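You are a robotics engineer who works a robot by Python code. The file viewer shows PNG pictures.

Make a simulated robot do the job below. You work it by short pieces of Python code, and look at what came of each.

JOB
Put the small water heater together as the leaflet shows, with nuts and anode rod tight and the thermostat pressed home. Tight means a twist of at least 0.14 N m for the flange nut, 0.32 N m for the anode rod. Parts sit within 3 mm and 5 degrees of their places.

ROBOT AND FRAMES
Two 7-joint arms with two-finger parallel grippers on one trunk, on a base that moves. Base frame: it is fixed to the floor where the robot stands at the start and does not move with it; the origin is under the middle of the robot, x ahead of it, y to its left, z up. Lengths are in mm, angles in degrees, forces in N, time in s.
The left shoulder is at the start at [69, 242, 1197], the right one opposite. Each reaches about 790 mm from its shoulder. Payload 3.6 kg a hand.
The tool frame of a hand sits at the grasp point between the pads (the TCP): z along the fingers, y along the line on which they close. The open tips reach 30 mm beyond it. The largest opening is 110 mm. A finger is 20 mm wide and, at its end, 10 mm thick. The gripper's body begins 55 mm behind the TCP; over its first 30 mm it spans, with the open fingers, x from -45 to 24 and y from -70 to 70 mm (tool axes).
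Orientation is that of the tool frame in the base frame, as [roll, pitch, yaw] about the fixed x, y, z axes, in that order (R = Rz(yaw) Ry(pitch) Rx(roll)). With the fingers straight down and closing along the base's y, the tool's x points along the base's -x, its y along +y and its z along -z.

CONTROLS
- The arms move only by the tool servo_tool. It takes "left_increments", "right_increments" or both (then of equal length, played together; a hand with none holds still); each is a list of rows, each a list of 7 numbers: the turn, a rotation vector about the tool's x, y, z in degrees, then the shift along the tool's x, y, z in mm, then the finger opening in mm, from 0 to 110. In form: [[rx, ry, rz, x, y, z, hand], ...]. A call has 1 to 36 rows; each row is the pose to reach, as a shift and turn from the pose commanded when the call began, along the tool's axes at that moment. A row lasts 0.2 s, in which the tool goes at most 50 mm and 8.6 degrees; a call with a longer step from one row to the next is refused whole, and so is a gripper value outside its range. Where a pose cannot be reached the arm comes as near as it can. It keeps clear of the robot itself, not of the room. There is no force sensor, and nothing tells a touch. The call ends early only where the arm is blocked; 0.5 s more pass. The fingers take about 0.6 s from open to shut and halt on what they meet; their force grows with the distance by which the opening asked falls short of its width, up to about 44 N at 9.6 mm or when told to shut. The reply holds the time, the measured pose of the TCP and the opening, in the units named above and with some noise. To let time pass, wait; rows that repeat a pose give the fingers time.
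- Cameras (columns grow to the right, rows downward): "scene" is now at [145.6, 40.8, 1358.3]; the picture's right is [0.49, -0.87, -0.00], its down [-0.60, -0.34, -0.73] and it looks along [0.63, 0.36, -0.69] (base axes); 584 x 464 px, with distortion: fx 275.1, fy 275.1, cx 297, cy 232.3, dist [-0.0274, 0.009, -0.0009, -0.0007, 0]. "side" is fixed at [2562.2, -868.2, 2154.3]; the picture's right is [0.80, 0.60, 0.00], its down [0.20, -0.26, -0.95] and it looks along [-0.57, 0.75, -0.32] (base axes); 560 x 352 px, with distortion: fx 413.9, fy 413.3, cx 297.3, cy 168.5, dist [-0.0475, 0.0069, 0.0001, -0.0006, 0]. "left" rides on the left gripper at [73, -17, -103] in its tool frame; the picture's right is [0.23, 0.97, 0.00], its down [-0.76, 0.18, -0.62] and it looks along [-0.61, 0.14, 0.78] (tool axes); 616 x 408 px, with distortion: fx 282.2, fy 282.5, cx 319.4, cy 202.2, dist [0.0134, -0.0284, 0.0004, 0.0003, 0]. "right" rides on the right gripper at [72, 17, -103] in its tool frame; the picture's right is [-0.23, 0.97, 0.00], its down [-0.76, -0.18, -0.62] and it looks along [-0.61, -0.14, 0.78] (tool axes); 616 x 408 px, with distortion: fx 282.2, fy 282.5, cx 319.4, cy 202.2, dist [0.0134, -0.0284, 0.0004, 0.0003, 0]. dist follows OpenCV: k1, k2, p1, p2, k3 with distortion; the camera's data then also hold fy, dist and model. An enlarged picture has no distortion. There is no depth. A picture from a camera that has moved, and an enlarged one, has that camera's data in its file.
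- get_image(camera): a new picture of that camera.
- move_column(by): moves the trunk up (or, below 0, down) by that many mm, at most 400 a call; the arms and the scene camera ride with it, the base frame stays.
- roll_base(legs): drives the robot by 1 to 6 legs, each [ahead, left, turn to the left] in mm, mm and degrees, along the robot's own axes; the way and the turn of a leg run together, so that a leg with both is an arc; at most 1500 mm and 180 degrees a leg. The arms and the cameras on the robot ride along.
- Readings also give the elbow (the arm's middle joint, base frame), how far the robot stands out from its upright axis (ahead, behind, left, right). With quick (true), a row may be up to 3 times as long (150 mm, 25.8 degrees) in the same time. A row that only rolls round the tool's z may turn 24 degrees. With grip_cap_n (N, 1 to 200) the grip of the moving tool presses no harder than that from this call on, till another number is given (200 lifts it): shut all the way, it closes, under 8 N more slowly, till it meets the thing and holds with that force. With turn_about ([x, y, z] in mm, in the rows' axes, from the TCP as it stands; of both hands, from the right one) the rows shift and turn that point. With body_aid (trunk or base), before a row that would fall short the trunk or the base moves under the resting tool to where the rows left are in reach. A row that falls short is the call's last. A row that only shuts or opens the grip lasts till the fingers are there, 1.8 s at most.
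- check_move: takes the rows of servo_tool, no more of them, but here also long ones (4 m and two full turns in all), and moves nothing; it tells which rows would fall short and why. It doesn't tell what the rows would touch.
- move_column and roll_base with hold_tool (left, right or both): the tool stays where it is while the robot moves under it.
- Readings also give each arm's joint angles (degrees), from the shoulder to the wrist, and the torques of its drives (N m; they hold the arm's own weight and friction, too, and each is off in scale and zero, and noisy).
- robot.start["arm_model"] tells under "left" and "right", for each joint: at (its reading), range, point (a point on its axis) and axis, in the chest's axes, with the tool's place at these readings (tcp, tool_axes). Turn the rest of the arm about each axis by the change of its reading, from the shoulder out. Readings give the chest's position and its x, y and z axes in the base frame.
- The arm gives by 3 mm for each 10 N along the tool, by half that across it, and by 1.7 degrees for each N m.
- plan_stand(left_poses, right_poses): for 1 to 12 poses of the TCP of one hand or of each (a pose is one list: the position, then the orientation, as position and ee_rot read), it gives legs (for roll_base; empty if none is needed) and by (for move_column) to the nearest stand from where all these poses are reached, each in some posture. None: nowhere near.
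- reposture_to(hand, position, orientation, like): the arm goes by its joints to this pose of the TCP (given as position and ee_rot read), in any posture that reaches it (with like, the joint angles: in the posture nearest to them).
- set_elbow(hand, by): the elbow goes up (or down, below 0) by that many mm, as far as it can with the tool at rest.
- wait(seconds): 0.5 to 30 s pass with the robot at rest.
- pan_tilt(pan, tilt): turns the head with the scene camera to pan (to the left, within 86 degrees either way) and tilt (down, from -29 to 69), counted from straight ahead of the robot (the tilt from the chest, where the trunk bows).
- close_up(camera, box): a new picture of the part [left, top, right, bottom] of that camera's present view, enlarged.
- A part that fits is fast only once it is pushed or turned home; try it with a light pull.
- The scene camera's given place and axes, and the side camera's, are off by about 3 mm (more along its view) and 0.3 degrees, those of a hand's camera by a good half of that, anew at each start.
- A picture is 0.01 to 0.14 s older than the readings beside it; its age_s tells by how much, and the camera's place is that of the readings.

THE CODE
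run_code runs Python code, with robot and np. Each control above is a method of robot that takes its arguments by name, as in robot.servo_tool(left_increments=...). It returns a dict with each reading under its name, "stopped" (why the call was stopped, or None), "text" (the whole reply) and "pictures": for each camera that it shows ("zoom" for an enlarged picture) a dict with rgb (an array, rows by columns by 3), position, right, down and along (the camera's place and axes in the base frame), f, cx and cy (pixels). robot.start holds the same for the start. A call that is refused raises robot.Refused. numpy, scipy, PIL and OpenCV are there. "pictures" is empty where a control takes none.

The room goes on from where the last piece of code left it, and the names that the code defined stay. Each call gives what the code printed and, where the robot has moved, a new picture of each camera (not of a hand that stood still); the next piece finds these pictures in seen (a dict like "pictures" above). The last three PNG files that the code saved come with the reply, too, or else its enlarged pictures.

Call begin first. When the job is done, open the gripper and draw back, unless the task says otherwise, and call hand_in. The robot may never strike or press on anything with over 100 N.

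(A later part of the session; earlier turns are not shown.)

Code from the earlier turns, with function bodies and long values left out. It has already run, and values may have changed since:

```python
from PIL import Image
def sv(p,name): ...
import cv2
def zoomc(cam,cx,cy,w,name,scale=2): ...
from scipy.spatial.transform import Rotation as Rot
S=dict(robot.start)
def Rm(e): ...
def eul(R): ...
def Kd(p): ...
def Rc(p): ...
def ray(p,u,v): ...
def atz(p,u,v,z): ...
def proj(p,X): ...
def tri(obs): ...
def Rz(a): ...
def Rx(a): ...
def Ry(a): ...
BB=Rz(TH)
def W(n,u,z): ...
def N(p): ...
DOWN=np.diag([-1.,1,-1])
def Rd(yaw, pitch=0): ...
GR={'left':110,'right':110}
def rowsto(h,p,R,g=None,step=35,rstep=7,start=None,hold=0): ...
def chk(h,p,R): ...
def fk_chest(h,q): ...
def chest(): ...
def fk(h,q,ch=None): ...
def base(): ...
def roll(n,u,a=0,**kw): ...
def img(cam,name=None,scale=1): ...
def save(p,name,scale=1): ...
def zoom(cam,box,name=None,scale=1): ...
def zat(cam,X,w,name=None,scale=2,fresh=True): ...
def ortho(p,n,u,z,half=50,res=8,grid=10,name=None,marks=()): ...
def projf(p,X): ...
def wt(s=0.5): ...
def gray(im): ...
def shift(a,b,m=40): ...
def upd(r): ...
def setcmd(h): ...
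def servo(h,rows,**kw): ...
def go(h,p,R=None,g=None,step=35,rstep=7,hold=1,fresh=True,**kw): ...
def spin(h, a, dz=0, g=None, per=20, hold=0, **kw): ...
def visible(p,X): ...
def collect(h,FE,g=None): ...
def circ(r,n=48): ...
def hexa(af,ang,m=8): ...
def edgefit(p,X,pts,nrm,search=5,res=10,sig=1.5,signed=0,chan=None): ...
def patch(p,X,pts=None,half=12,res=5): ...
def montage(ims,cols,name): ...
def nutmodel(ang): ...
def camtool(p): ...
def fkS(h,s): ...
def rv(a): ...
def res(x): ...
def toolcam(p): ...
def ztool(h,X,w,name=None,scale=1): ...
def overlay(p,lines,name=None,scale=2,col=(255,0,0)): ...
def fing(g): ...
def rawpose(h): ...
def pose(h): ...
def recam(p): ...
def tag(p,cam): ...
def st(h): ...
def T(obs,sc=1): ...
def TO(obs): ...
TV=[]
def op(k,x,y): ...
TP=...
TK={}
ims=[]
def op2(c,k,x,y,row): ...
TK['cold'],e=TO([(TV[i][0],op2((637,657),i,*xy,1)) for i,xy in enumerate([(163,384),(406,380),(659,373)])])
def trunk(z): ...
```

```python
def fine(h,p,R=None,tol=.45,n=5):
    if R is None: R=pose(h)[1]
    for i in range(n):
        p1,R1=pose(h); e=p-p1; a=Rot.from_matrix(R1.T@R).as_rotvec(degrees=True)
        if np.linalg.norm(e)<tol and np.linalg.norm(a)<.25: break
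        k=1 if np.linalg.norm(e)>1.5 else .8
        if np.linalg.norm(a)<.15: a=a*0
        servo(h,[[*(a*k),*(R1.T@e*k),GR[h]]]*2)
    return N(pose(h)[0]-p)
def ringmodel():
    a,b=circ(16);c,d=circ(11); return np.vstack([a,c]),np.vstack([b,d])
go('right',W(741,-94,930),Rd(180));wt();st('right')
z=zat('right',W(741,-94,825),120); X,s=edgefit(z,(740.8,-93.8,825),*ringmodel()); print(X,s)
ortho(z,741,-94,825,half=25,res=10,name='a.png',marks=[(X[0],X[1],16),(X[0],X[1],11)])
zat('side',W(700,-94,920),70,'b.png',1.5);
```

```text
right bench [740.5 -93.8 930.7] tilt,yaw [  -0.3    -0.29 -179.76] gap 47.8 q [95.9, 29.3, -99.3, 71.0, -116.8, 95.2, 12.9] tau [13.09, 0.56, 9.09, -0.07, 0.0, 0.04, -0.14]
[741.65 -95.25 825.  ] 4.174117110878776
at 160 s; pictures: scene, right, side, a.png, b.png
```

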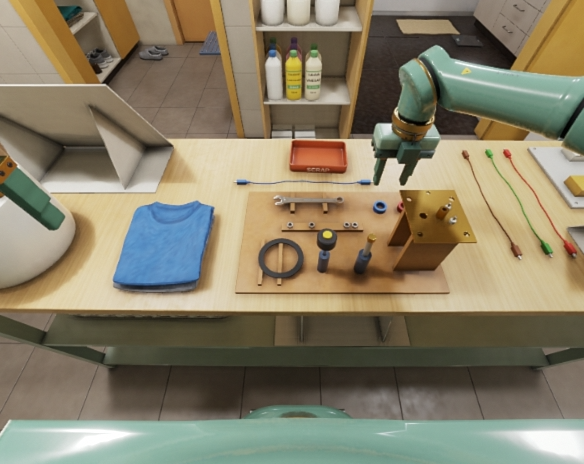

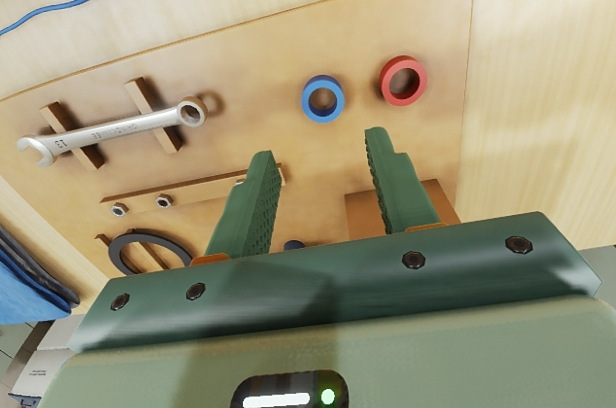

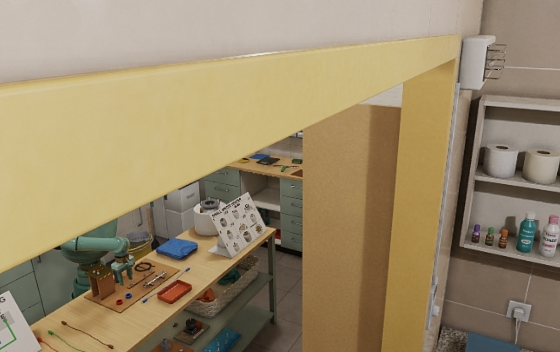

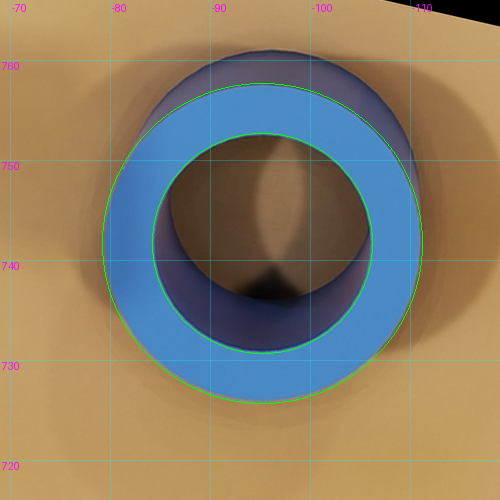

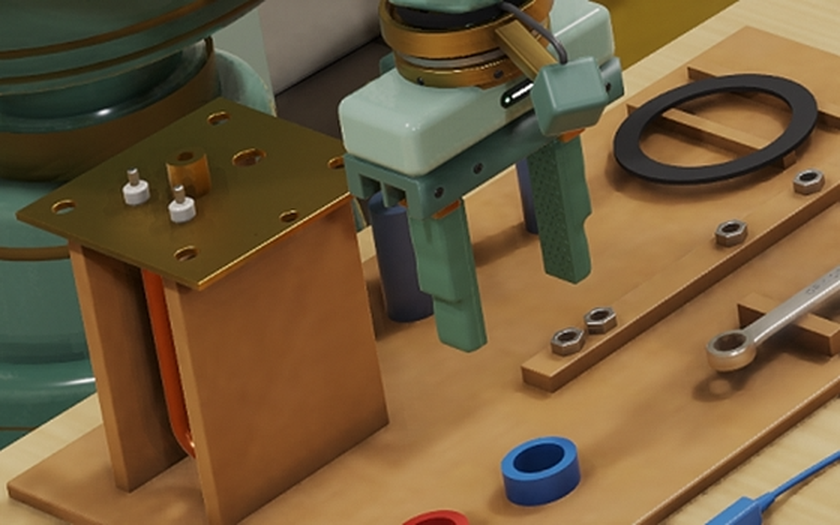

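```python
def grip(h,g,n=4,**kw): 
    r=servo(h,[[0,0,0,0,0,0,g]]*n,**kw); return r
def up(h,d,step=25,hold=1):
    n=max(1,int(np.ceil(abs(d)/step))); rows=[[0,0,0,0,0,-d*i/n,GR[h]] for i in range(1,n+1)]
    return servo(h,rows+[rows[-1]]*hold)
def tortho(p,x,y,zt,half=20,res=10,grid=5,name=None,marks=()):
    # ortho picture in the tool frame, plane z=zt ; up = -x , left = -y... (as seen from behind the hand)
    q=toolcam(p); M=BB@DOWN
    q['position']=M@q['position'];q['right']=M@q['right'];q['down']=M@q['down'];q['along']=M@q['along']
    return q
def held(h,zt,pts,nrm,w=110,search=5,c=(0,0),name=None,half=22,**kw):
    # fit a shape lying at depth zt in the tool frame; result as (ahead=-x, left=+y)
    z=ztool(h,(-c[0],c[1],zt),w); q=tortho(z,0,0,zt); X,s=edgefit(q,(c[0],c[1],-zt),pts,nrm,search=search,**kw)
    if name:
        im=ortho(q,c[0],c[1],-zt,half=half,res=12,grid=5).copy()
        for a in pts+X[:2]-np.array(c):
            cv2.circle(im,(int((half-a[1])*12),int((half-a[0])*12)),1,(255,0,0),-1)
        Image.fromarray(im).save(name)
    return X[:2],s
go('right',W(741.6,-95.2,875),Rd(180),step=20);wt()
z=zat('right',W(741,-94,825),120); X,s=edgefit(z,(741.6,-95.2,825),*ringmodel()); print(X,s)
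go('right',W(X[0],X[1],845),Rd(180),step=12);print(fine('right',W(X[0],X[1],845),Rd(180)))
grip('right',20,grip_cap_n=25);wt();st('right')
zt=N(pose('right')[0])[2]-825
up('right',25,step=10);wt()
print(zt,held('right',zt,*ringmodel(),name='a.png'))
```

```text
[741.975 -95.125 825.   ] 3.228726710663613
[-0.654  0.747 -0.053]
right bench [742.1 -95.1 845.4] tilt,yaw [ -0.03   0.06 179.92] gap 30.6 q [86.4, 26.0, -99.3, 63.6, -118.3, 85.9, 14.3] tau [13.03, 0.1, 8.49, 0.45, -0.04, 0.03, -0.11]
20.41012155719568 (array([-0.45 , -0.025]), np.float64(3.2605639819153147))
at 169 s; pictures: scene, right, side, a.png
```

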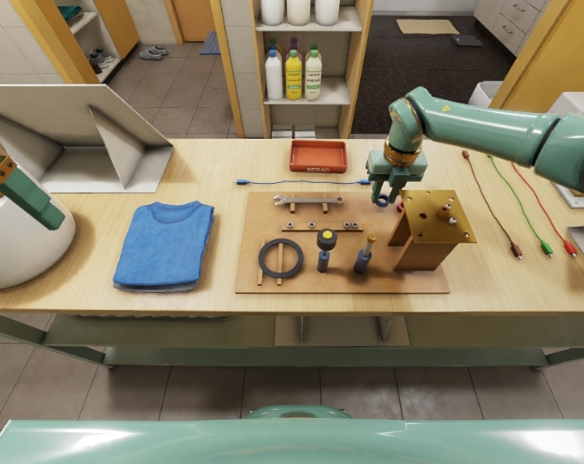

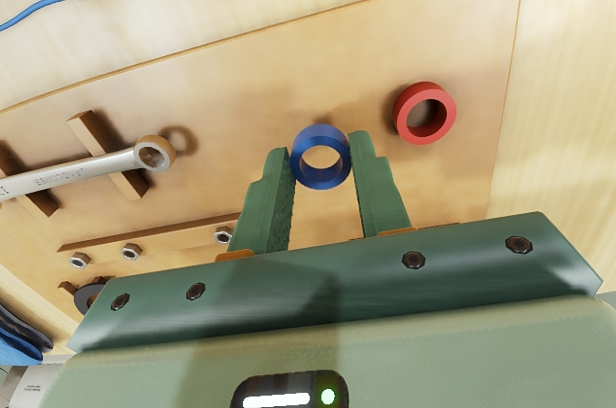

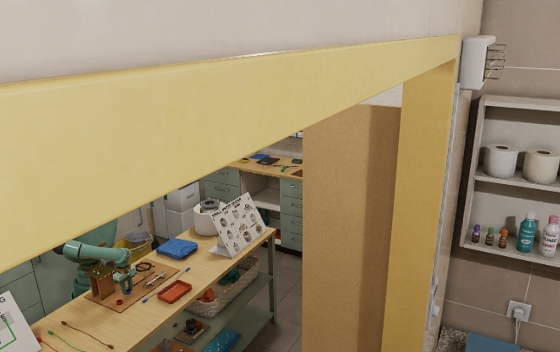

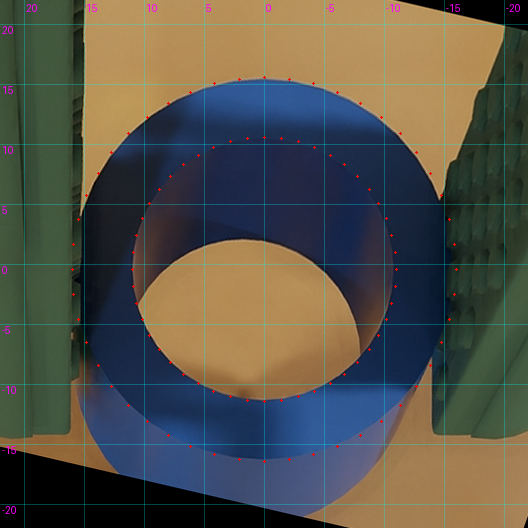

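```python
def to_tank(ztrunk=1330):
    p,R=pose('right'); b=N(p)
    go('right',W(b[0],b[1],max(b[2],1060)),R)
    trunk(ztrunk)
    p,R=pose('right'); bn,bu,_=base()
    go('right',W(620,bu-170,max(N(p)[2],1190)),R)
    roll(150,900)
to_tank()
go('right',W(636,648.7,1100),Rd(-90));
go('right',W(636,648.7,1052),Rd(-90),step=20);print(fine('right',W(636,648.7,1052),Rd(-90)));wt();st('right')
C1=zat('right',W(636,648.7,1005),130,'a.png',1.5)
ortho(C1,636,648.7,1000.8,half=18,res=14,grid=5,name='b.png');
```

```text
base [146.8 913.3   0.6]
[ 0.239 -0.139 -0.07 ]
right bench [ 636.2  648.5 1051.9] tilt,yaw [ -0.01   0.   -89.91] gap 30.6 q [97.4, 45.2, -113.0, 92.2, -111.3, 83.2, -67.7] tau [11.22, -0.41, 9.61, -0.38, 0.04, 0.03, -0.12]
at 188 s; pictures: scene, right, left, side, a.png, b.png
```

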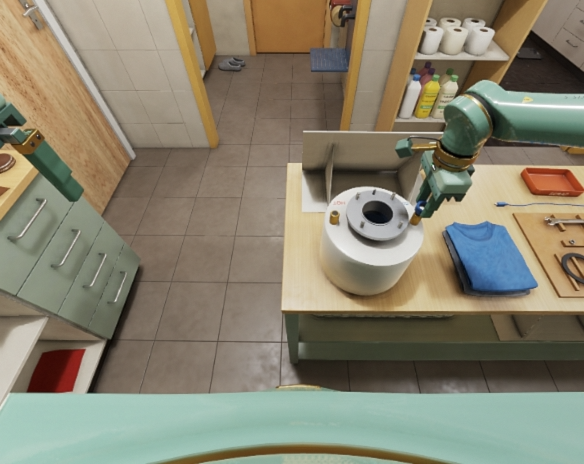

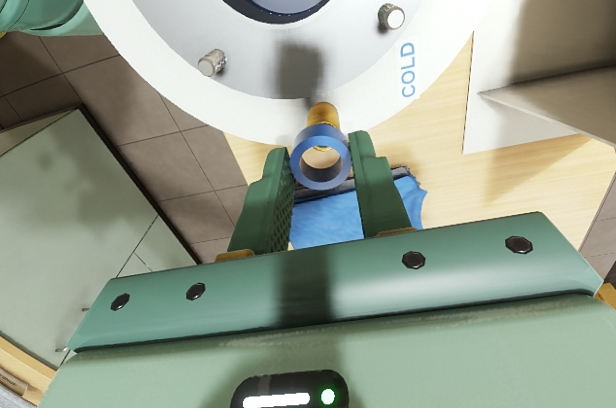

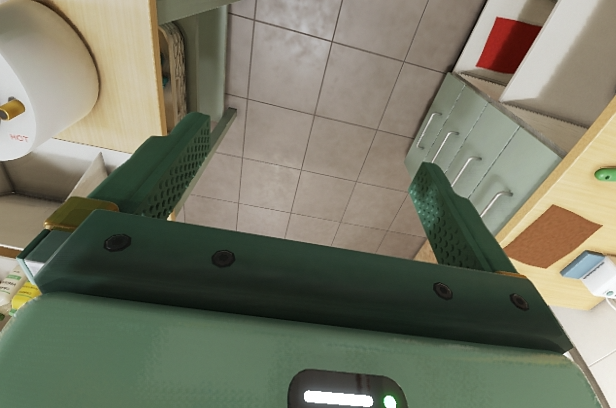

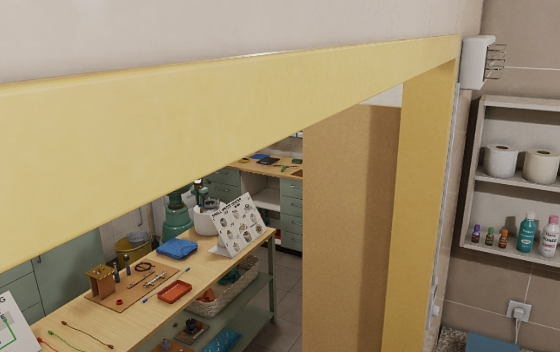

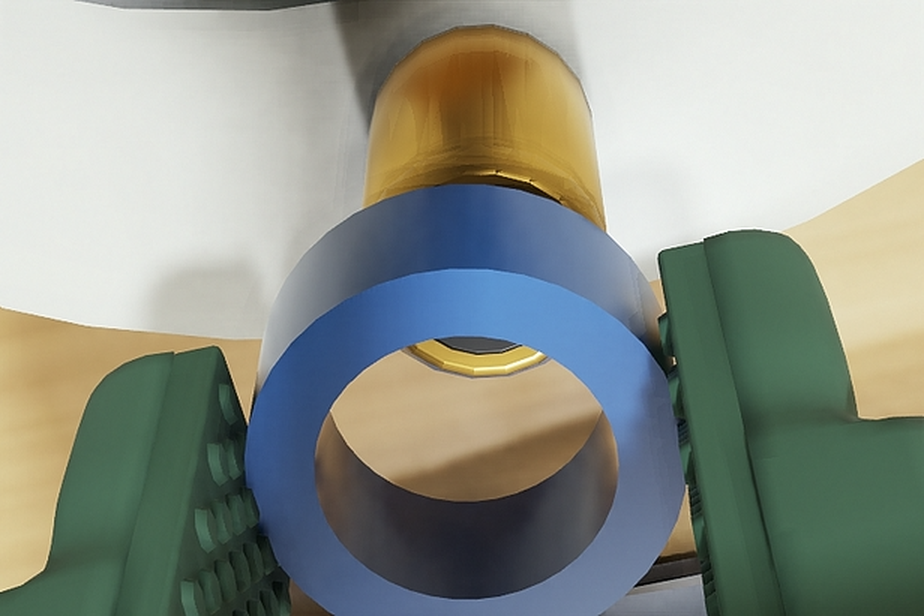

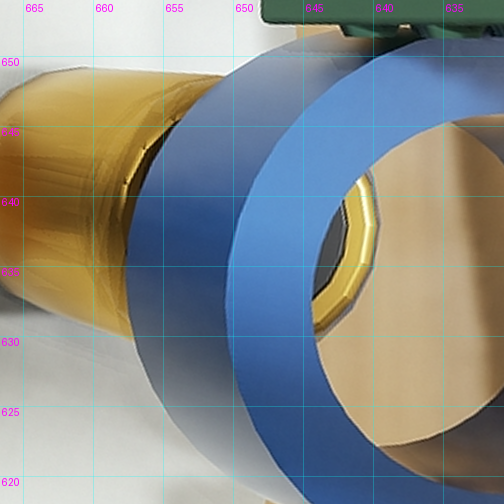

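```python
def look(h,X,w=103,half=14,res=12,grid=5,marks=(),fresh=True):
    z=zat(h,W(*X),w,fresh=fresh); return z,ortho(z,X[0],X[1],X[2],half=half,res=res,grid=grid,marks=marks)
go('right',W(636,640,1085),Rd(-90));wt()
ims=[]
for k,r_ in [('cold',6.5),('fr',3.3),('nr',3.3)]:
    z=zat('right',W(*TK[k]),103); X,s=edgefit(z,TK[k],*circ(r_),search=3); print(k,X,X-TK[k],s)
    ims.append(ortho(z,*TK[k],half=14,res=12,grid=5,marks=[(X[0],X[1],r_)]))
montage(ims,3,'a.png')
```

```text
cold [ 637.825  649.1   1000.5  ] [1.825 0.4   0.   ] 2.80819784425042
fr [ 673.25  699.75 1024.  ] [-3.25 -2.55  0.  ] 2.462480187394815
nr [ 597.1  703.3 1024.2] [0.9 0.9 0. ] 4.315920834997865
at 189 s; pictures: scene, right, side, a.png
```

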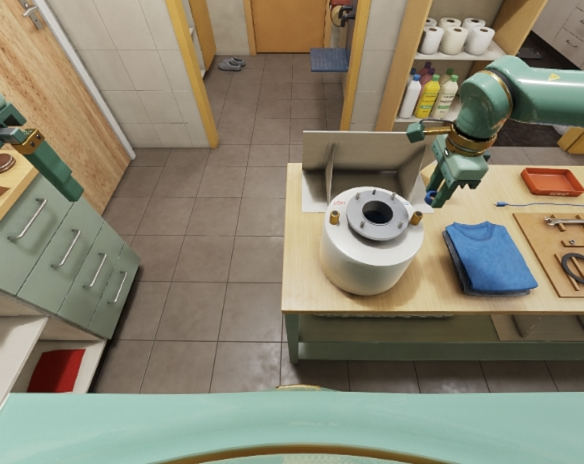

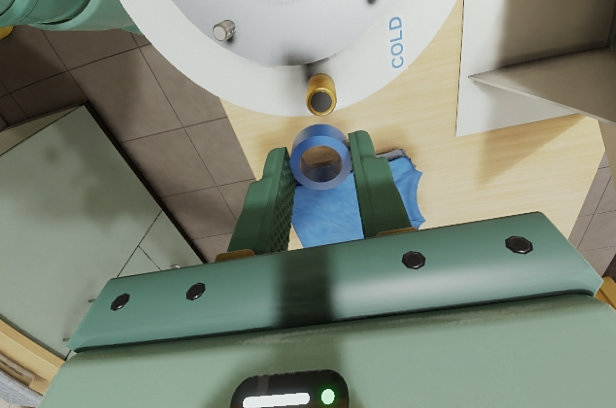

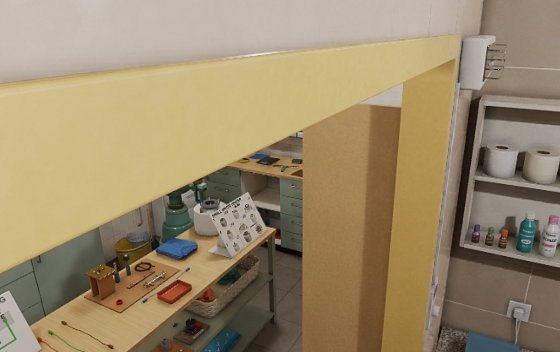

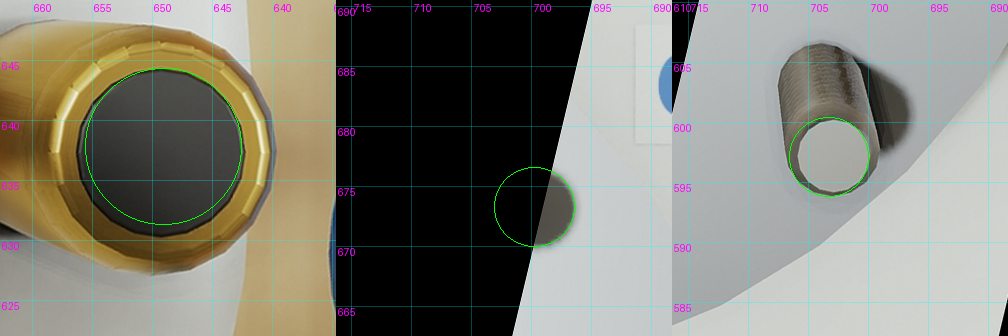

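```python
o,w=ray(C1,483/1.5,25/1.5);o=N(o);w=N(w);print('tank top z',o+w*(659.2-o[1])/w[1])
def down(h,total,step=2,lim=2.0,rate=1,verbose=True):
    z0=pose(h)[0][2];c=0
    while c<total-1e-6:
        d=min(step,total-c); c+=d
        servo(h,[[0,0,0,0,0,d*(i+1)/rate,GR[h]] for i in range(rate)]+[[0,0,0,0,0,d,GR[h]]])
        p=N(pose(h)[0]); lag=p[2]-(z0-c)
        if verbose: print(' cmd %.1f'%(z0-c),p.round(1),'lag %.1f'%lag,S[h+'_finger_gap'],S[h+'_joint torques'][:4])
        if lag>lim: return False
    return True
tgt=W(637.3,648.8,1040)
go('right',tgt,Rd(-90),step=15);print(fine('right',tgt,Rd(-90)))
down('right',20,step=4)
ztool('right',(0,0,30),130,'a.png',1);
```

```text
tank top z [640.464 659.2   970.723]
[0.514 0.06  0.534]
 cmd 1036.5 [ 637.3  649.1 1035.9] lag -0.6 30.6 [10.93, 0.16, 9.36, -0.06]
 cmd 1032.5 [ 637.7  649.7 1032.1] lag -0.4 30.6 [11.46, -0.41, 9.57, -0.46]
 cmd 1028.5 [ 636.9  649.9 1028.2] lag -0.4 30.6 [11.08, -0.19, 9.32, -0.38]
 cmd 1024.5 [ 637.6  650.2 1024.3] lag -0.2 30.6 [11.18, -0.26, 9.59, -0.43]
 cmd 1020.5 [ 637.3  649.7 1019.6] lag -0.9 30.6 [11.4, -0.29, 9.47, -0.36]
at 196 s; pictures: scene, right, side, a.png
```

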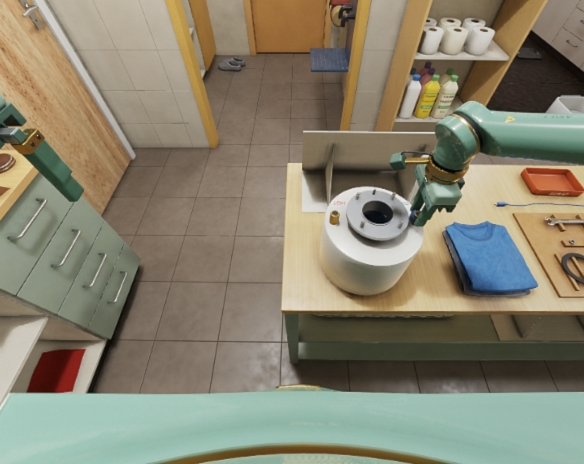

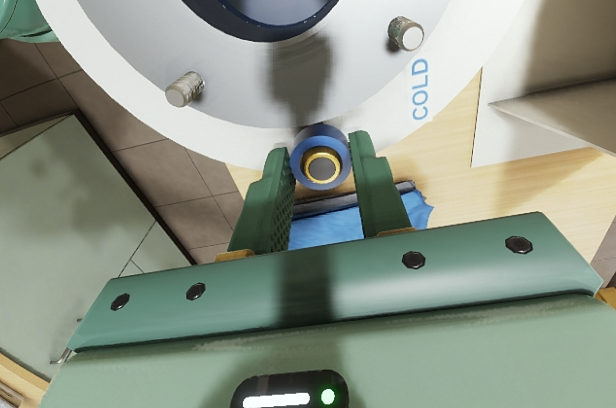

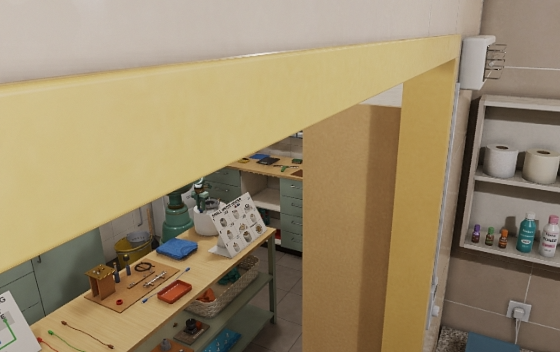

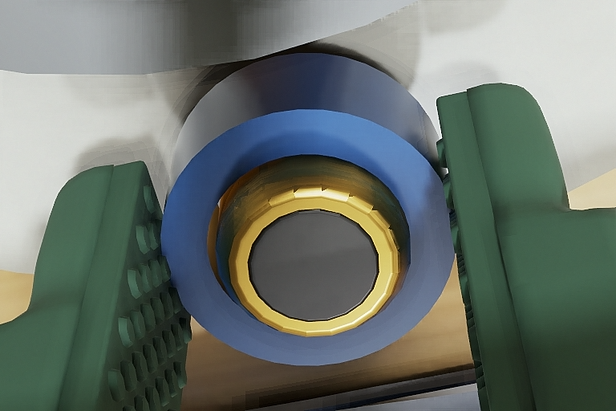

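```python
down('right',26,step=2,lim=3.0)
st('right')
ztool('right',(0,0,20),150,'a.png',1);zat('scene',W(637,649,985),100,'b.png',1);
```

```text
cmd 1017.6 [ 637.6  649.7 1018.8] lag 1.2 30.6 [10.42, 0.11, 8.89, 0.18]
 cmd 1015.6 [ 637.2  650.  1016.5] lag 0.8 30.6 [10.5, -0.04, 8.69, 0.35]
 cmd 1013.6 [ 637.   649.6 1013.6] lag 0.0 30.6 [10.57, -0.25, 8.98, 0.22]
 cmd 1011.6 [ 637.4  649.6 1011.9] lag 0.3 30.6 [10.55, 0.96, 8.27, 0.13]
 cmd 1009.6 [ 637.1  649.4 1009.5] lag -0.1 30.6 [10.27, 0.25, 8.04, 0.64]
 cmd 1007.6 [ 636.9  649.7 1008. ] lag 0.4 30.6 [10.31, 0.26, 8.04, 0.51]
 cmd 1005.6 [ 637.4  650.1 1008.3] lag 2.6 30.6 [9.96, 0.33, 7.2, 1.05]
 cmd 1003.6 [ 635.3  648.8 1008.2] lag 4.6 30.6 [7.3, -0.54, 5.14, 0.46]
right bench [ 635.3  648.8 1008.2] tilt,yaw [  0.06   0.12 -90.18] gap 30.6 q [91.4, 43.5, -112.7, 88.7, -112.6, 78.2, -66.0] tau [7.3, -0.54, 5.14, 0.46, 0.36, 0.1, -0.13]
at 200 s; pictures: scene, right, side, a.png, b.png
```

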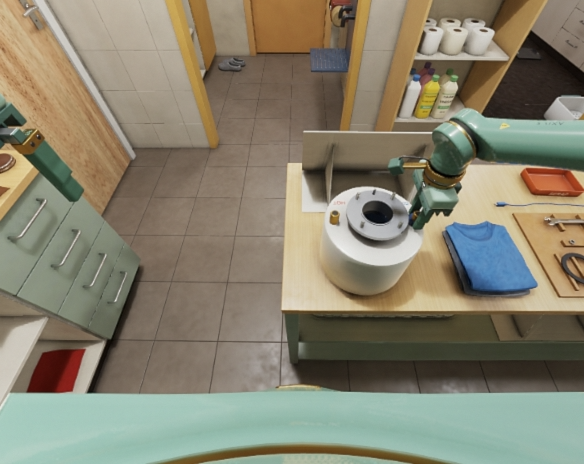

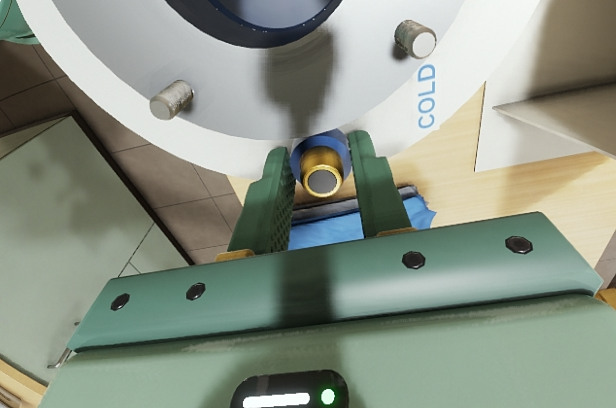

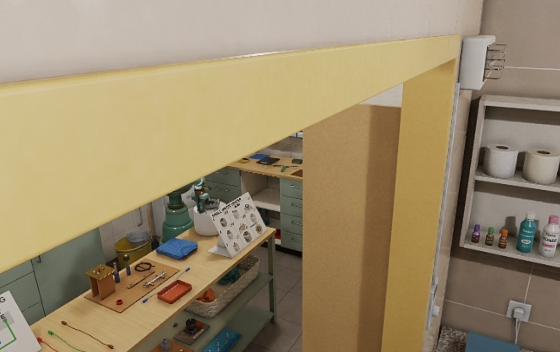

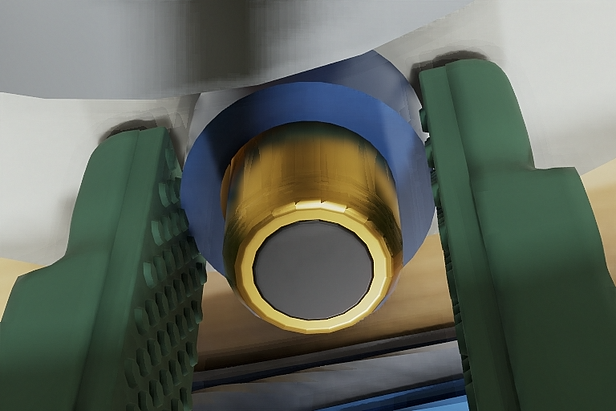

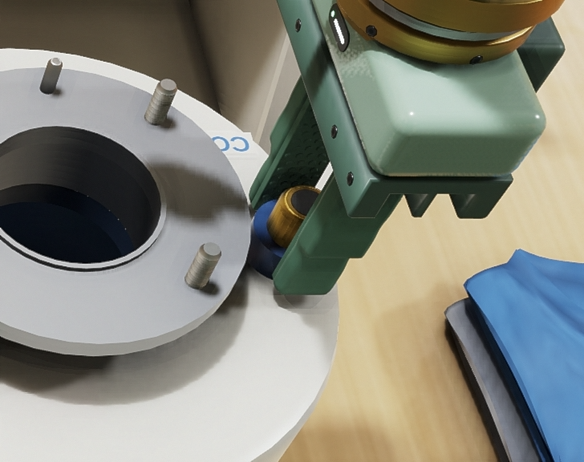

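```python
up('right',3.5);grip('right',48);up('right',70,step=15);wt();st('right')
go('right',W(637,648,1080),Rd(-180));wt()
B1=zat('right',W(637,649,985),103,'a.png',1)
go('right',W(637,648,1080),Rd(-270));wt()
B2=zat('right',W(637,649,985),103,'b.png',1)
X1,_=edgefit(B1,(637.3,649.2,988),*circ(16));X2,_=edgefit(B2,(637.3,649.2,988),*circ(16));print(X1,X2,TO([(B1,X1),(B2,X2)]))
X1,_=edgefit(B1,(637.3,649.2,1001),*circ(7));X2,_=edgefit(B2,(637.3,649.2,1001),*circ(7));print(X1,X2,TO([(B1,X1),(B2,X2)]))
zat('side',W(637,649,990),40,'c.png',1);
```

```text
right bench [ 636.3  648.8 1077.1] tilt,yaw [ -0.01   0.15 -90.01] gap 48.0 q [100.0, 45.8, -112.0, 93.3, -110.9, 86.6, -68.9] tau [10.95, -0.78, 9.69, -0.72, 0.01, 0.04, -0.11]
[637.725 647.95  988.   ] [636.925 647.025 988.   ] (array([637. , 648. , 985.8]), array([0.17, 0.17]))
[ 636.9  648.6 1001. ] [ 637.5  648.5 1001. ] (array([ 637.3,  648.4, 1001.8]), array([0.2, 0.2]))
at 212 s; pictures: scene, right, side, a.png, b.png, c.png
```

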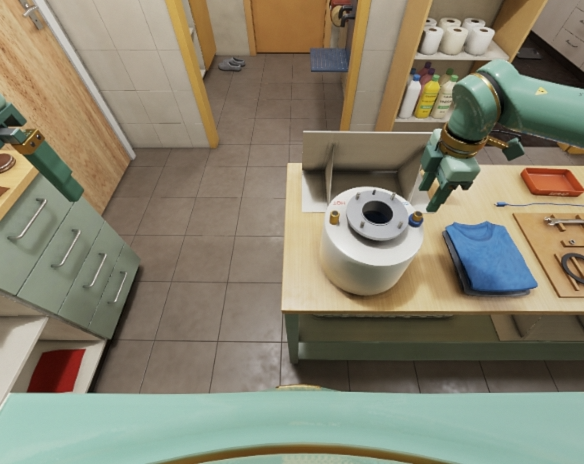

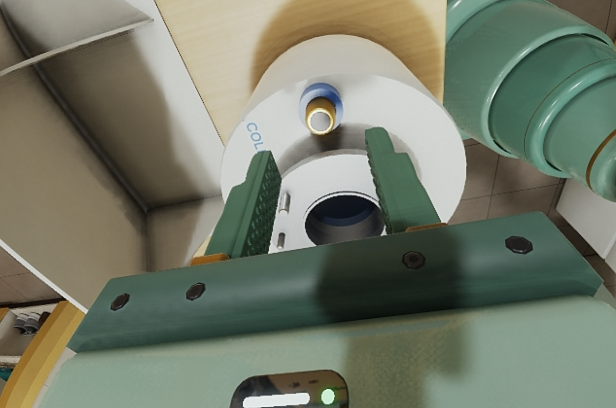

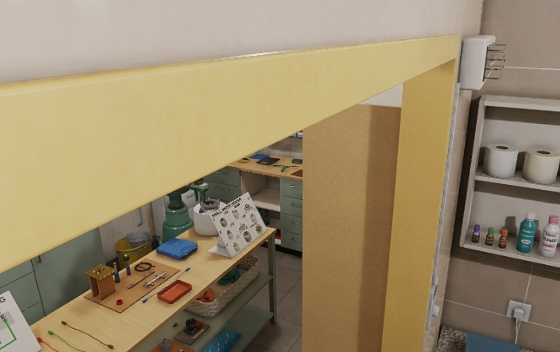

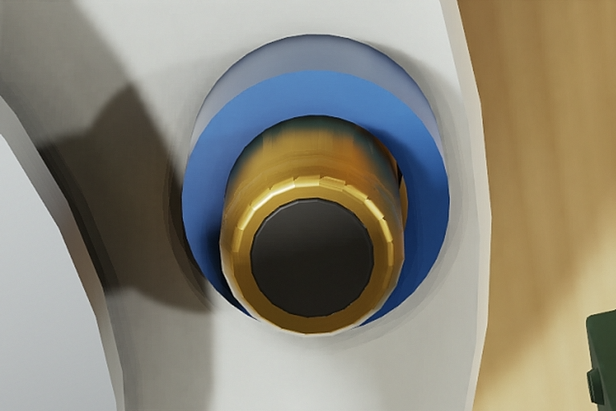

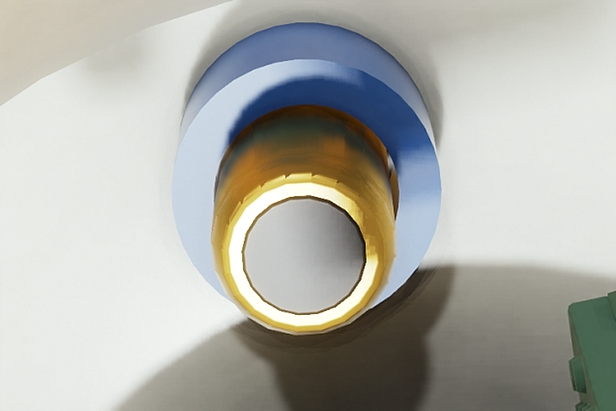

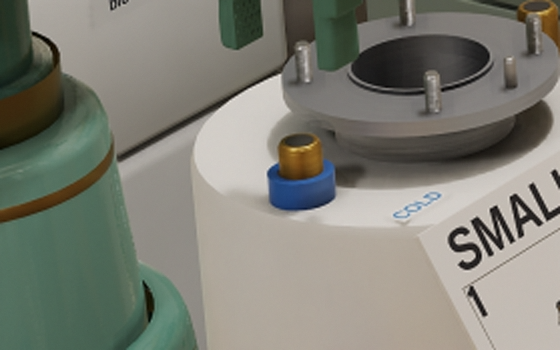

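```python
def to_board(u,yaw,ztrunk=1190,g=None):
    p,R=pose('right'); b=N(p); bn,bu,_=base()
    go('right',W(b[0],b[1],max(b[2],1140)),R)
    go('right',W(620,bu-180,1210),Rd(yaw),g=g)
    roll(150,u); trunk(ztrunk)
to_board(50,180)
go('right',W(741.5,-154.5,1040),Rd(180),g=48)
go('right',W(741.5,-154.5,880),Rd(180),step=25);wt();st('right')
z=zat('right',W(741,-154,825),120); X,s=edgefit(z,(741.5,-154.5,825),*ringmodel()); print(X,s)
ortho(z,741,-154,825,half=25,res=8,name='a.png',marks=[(X[0],X[1],16),(X[0],X[1],11)]);
```

```text
base [146.   74.2   0.3]
go: off by [ 1.4 -0.3 -3.1] 
right bench [ 741.5 -156.9  881.7] tilt,yaw [   0.2     0.05 -179.93] gap 48.0 q [90.8, 29.9, -99.5, 65.5, -117.2, 89.8, 9.9] tau [13.11, 0.43, 8.8, 0.13, 0.01, 0.0, -0.14]
[ 742.075 -155.95   825.   ] 3.3356108963286677
at 228 s; pictures: scene, right, left, side, a.png
```

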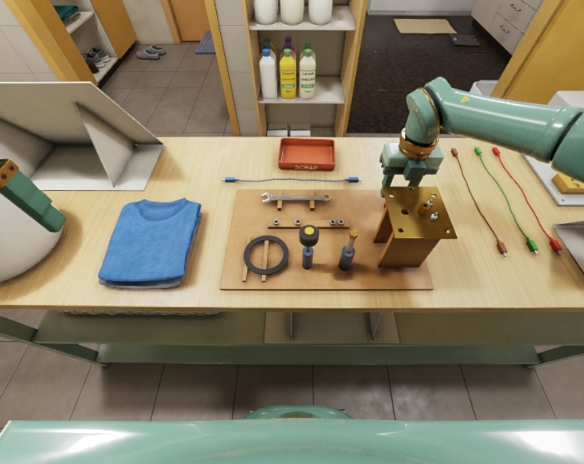

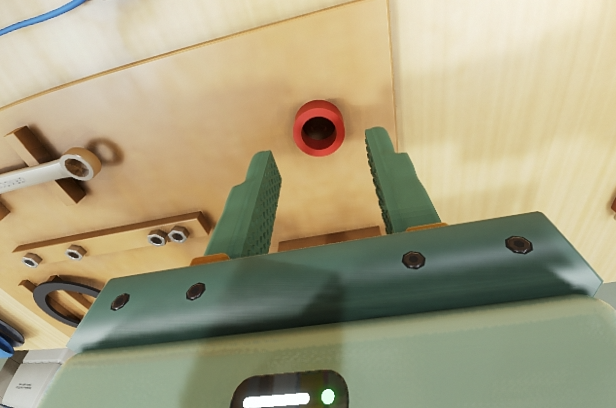

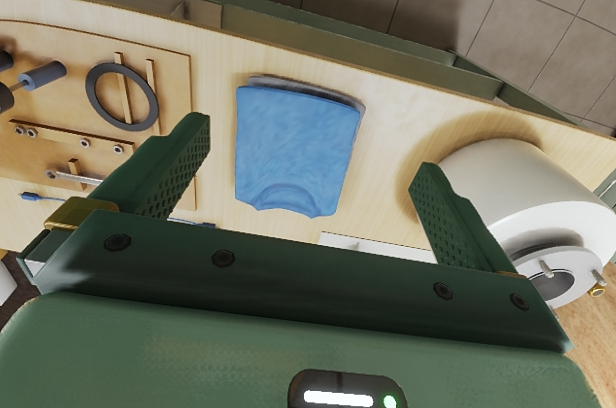

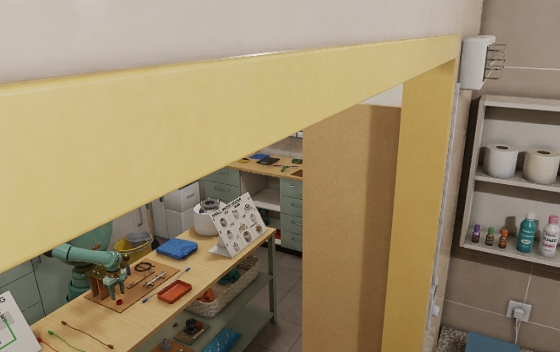

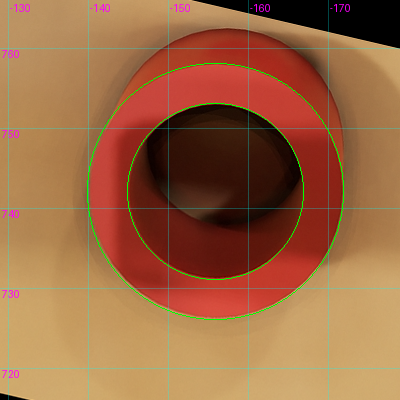

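```python
go('right',W(X[0],X[1],845),Rd(180),step=12);print(fine('right',W(X[0],X[1],845),Rd(180),tol=.7))
grip('right',20,grip_cap_n=25);wt();st('right')
zt=N(pose('right')[0])[2]-825
up('right',25,step=10);wt()
hr,s=held('right',zt,*ringmodel());print(zt,hr,s)
to_tank()
go('right',W(637,832,1100),Rd(-90));go('right',W(637,832,1075),Rd(-90));wt();st('right')
z=zat('right',W(*TK['hot']),103); X,s=edgefit(z,TK['hot'],*circ(7),search=3);print(X,s)
ortho(z,*TK['hot'],half=14,res=12,grid=5,marks=[(X[0],X[1],7)],name='a.png');
```

```text
[ 0.068 -0.083 -0.567]
right bench [ 741.8 -155.2  845.4] tilt,yaw [ -0.11  -0.09 179.77] gap 30.7 q [86.6, 27.9, -99.1, 61.3, -117.1, 85.9, 10.0] tau [12.87, 0.2, 8.45, 0.52, 0.0, 0.05, -0.13]
20.351948208112958 [0.35 0.05] 3.0209546686296647
base [148.1 921.4   0.2]
right bench [ 635.7  833.1 1074.3] tilt,yaw [  0.01  -0.02 -89.55] gap 30.8 q [97.8, 20.2, -109.3, 86.2, -109.2, 86.6, -51.1] tau [12.61, 0.6, 9.67, -0.91, 0.02, 0.08, -0.11]
[ 636.45  834.7  1001.1 ] 3.7675112225062937
at 249 s; pictures: scene, right, left, side, a.png
```

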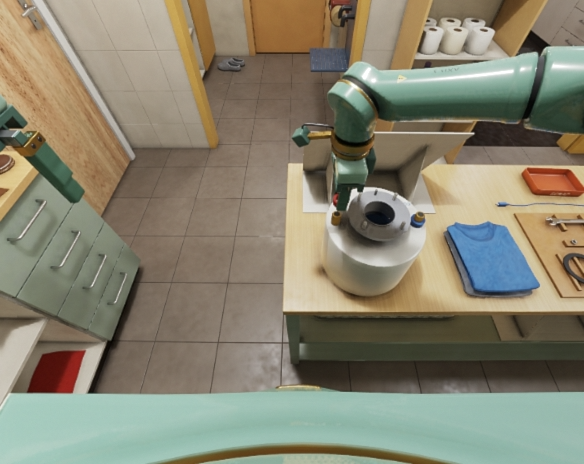

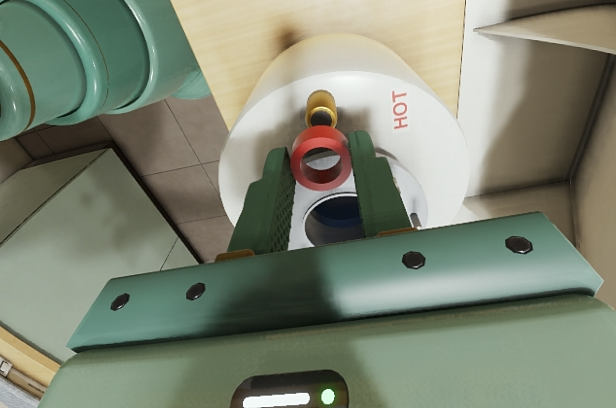

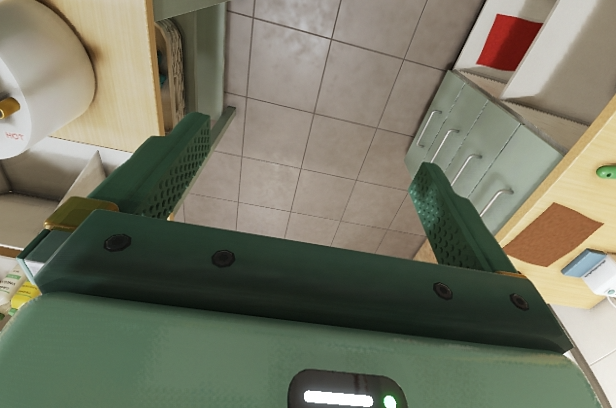

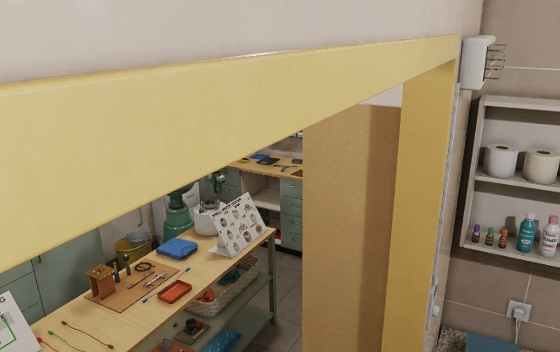

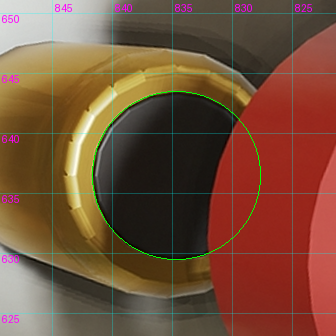

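```python
tgt=W(636.5,835.1,1040)
go('right',tgt,Rd(-90),step=15);print(fine('right',tgt,Rd(-90)))
ok=down('right',24,step=4,lim=2.5)
if ok: down('right',18,step=2,lim=3.0)
st('right')
ztool('right',(0,0,20),150,'a.png',1);
```

```text
[ 0.593 -0.664  0.213]
 cmd 1036.2 [ 636.6  835.6 1035.9] lag -0.3 30.8 [12.33, 0.33, 9.42, -0.36]
 cmd 1032.2 [ 636.3  835.1 1031.7] lag -0.5 30.8 [12.1, 0.17, 9.47, -0.4]
 cmd 1028.2 [ 637.1  835.1 1028.3] lag 0.1 30.8 [12.57, 0.11, 9.55, 0.24]
 cmd 1024.2 [ 636.7  835.5 1024. ] lag -0.2 30.8 [12.69, 0.48, 9.38, -0.07]
 cmd 1020.2 [ 637.1  835.3 1021. ] lag 0.8 30.8 [12.29, -0.06, 8.65, -0.57]
 cmd 1016.2 [ 636.8  835.1 1016.5] lag 0.3 30.8 [12.03, 0.51, 7.73, -0.87]
 cmd 1014.5 [ 636.4  835.2 1014.5] lag -0.0 30.8 [11.63, 1.07, 7.28, -0.01]
 cmd 1012.5 [ 636.6  835.3 1012.3] lag -0.2 30.8 [11.91, 0.75, 7.87, -0.98]
 cmd 1010.5 [ 636.8  835.4 1010.2] lag -0.3 30.8 [11.86, 1.57, 7.53, -0.41]
 cmd 1008.5 [ 637.4  835.6 1008.8] lag 0.3 30.8 [12.34, 1.27, 7.48, -0.18]
 cmd 1006.5 [ 636.8  834.7 1007.8] lag 1.2 30.8 [11.54, 0.78, 7.04, -1.35]
 cmd 1004.5 [ 637.2  835.5 1007.5] lag 2.9 30.8 [9.89, 0.56, 5.22, -0.46]
 cmd 1002.5 [ 637.2  835.6 1007.3] lag 4.8 30.8 [8.44, 0.42, 3.8, -0.31]
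right bench [ 637.2  835.6 1007.3] tilt,yaw [  0.03   0.   -90.14] gap 30.8 q [90.2, 17.9, -111.1, 81.1, -112.0, 80.4, -49.0] tau [8.44, 0.42, 3.8, -0.31, -0.01, 0.3, -0.1]
at 260 s; pictures: scene, right, side, a.png
```

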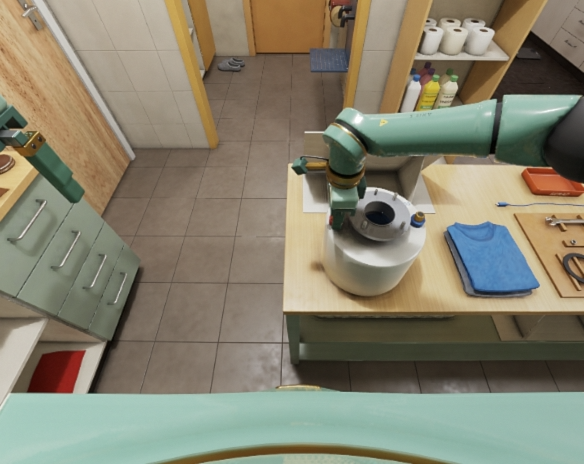

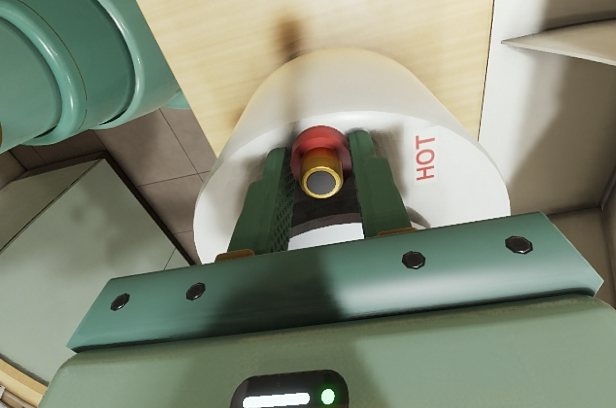

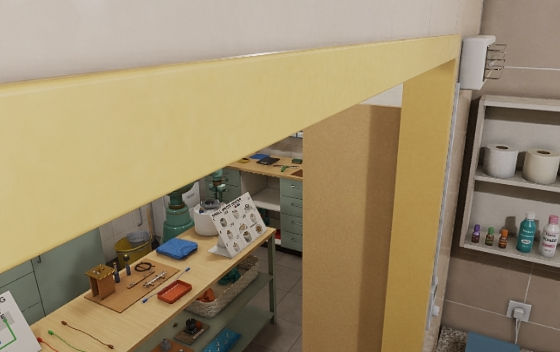

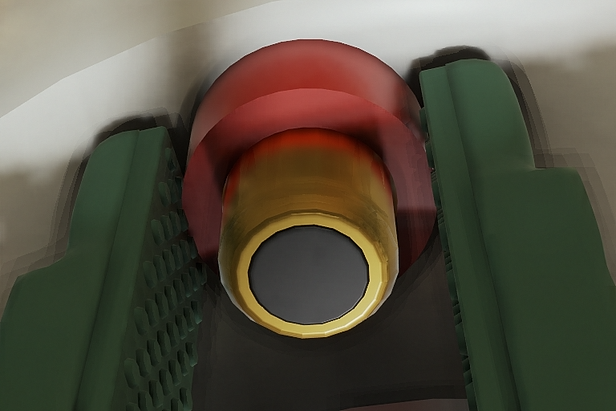

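```python
up('right',3.5);grip('right',48);up('right',70,step=15);wt()
zat('right',W(637,835,985),103,'c.png',1)
to_board(330,0,g=110)
go('right',W(590,145,1040),Rd(0));go('right',W(585,145,990),Rd(0));wt();st('right')
K1=zat('right',W(595,145,820),170)
go('right',W(595,165,990),Rd(-90));wt();st('right')
K2=zat('right',W(595,145,820),170)
montage([ortho(K,595,145,820,half=62,res=4.5) for K in (K1,K2)],2,'a.png')
zat('side',W(595,145,820),40,'b.png',1.5);
```

```text
base [156.8 323.6   0.5]
right bench [586.1 144.6 989.5] tilt,yaw [-0.16  0.09  0.03] gap 109.9 q [113.6, 44.3, -110.2, 117.3, -111.7, 91.9, -136.3] tau [10.08, -0.38, 9.31, -0.77, 0.02, 0.09, -0.13]
right bench [593.5 165.1 989.9] tilt,yaw [ -0.11   0.32 -89.94] gap 109.9 q [105.0, 42.1, -99.7, 114.7, -118.1, 99.8, -48.1] tau [10.13, -0.2, 9.93, -0.31, 0.01, 0.07, -0.14]
at 280 s; pictures: scene, right, left, side, c.png, a.png, b.png
```

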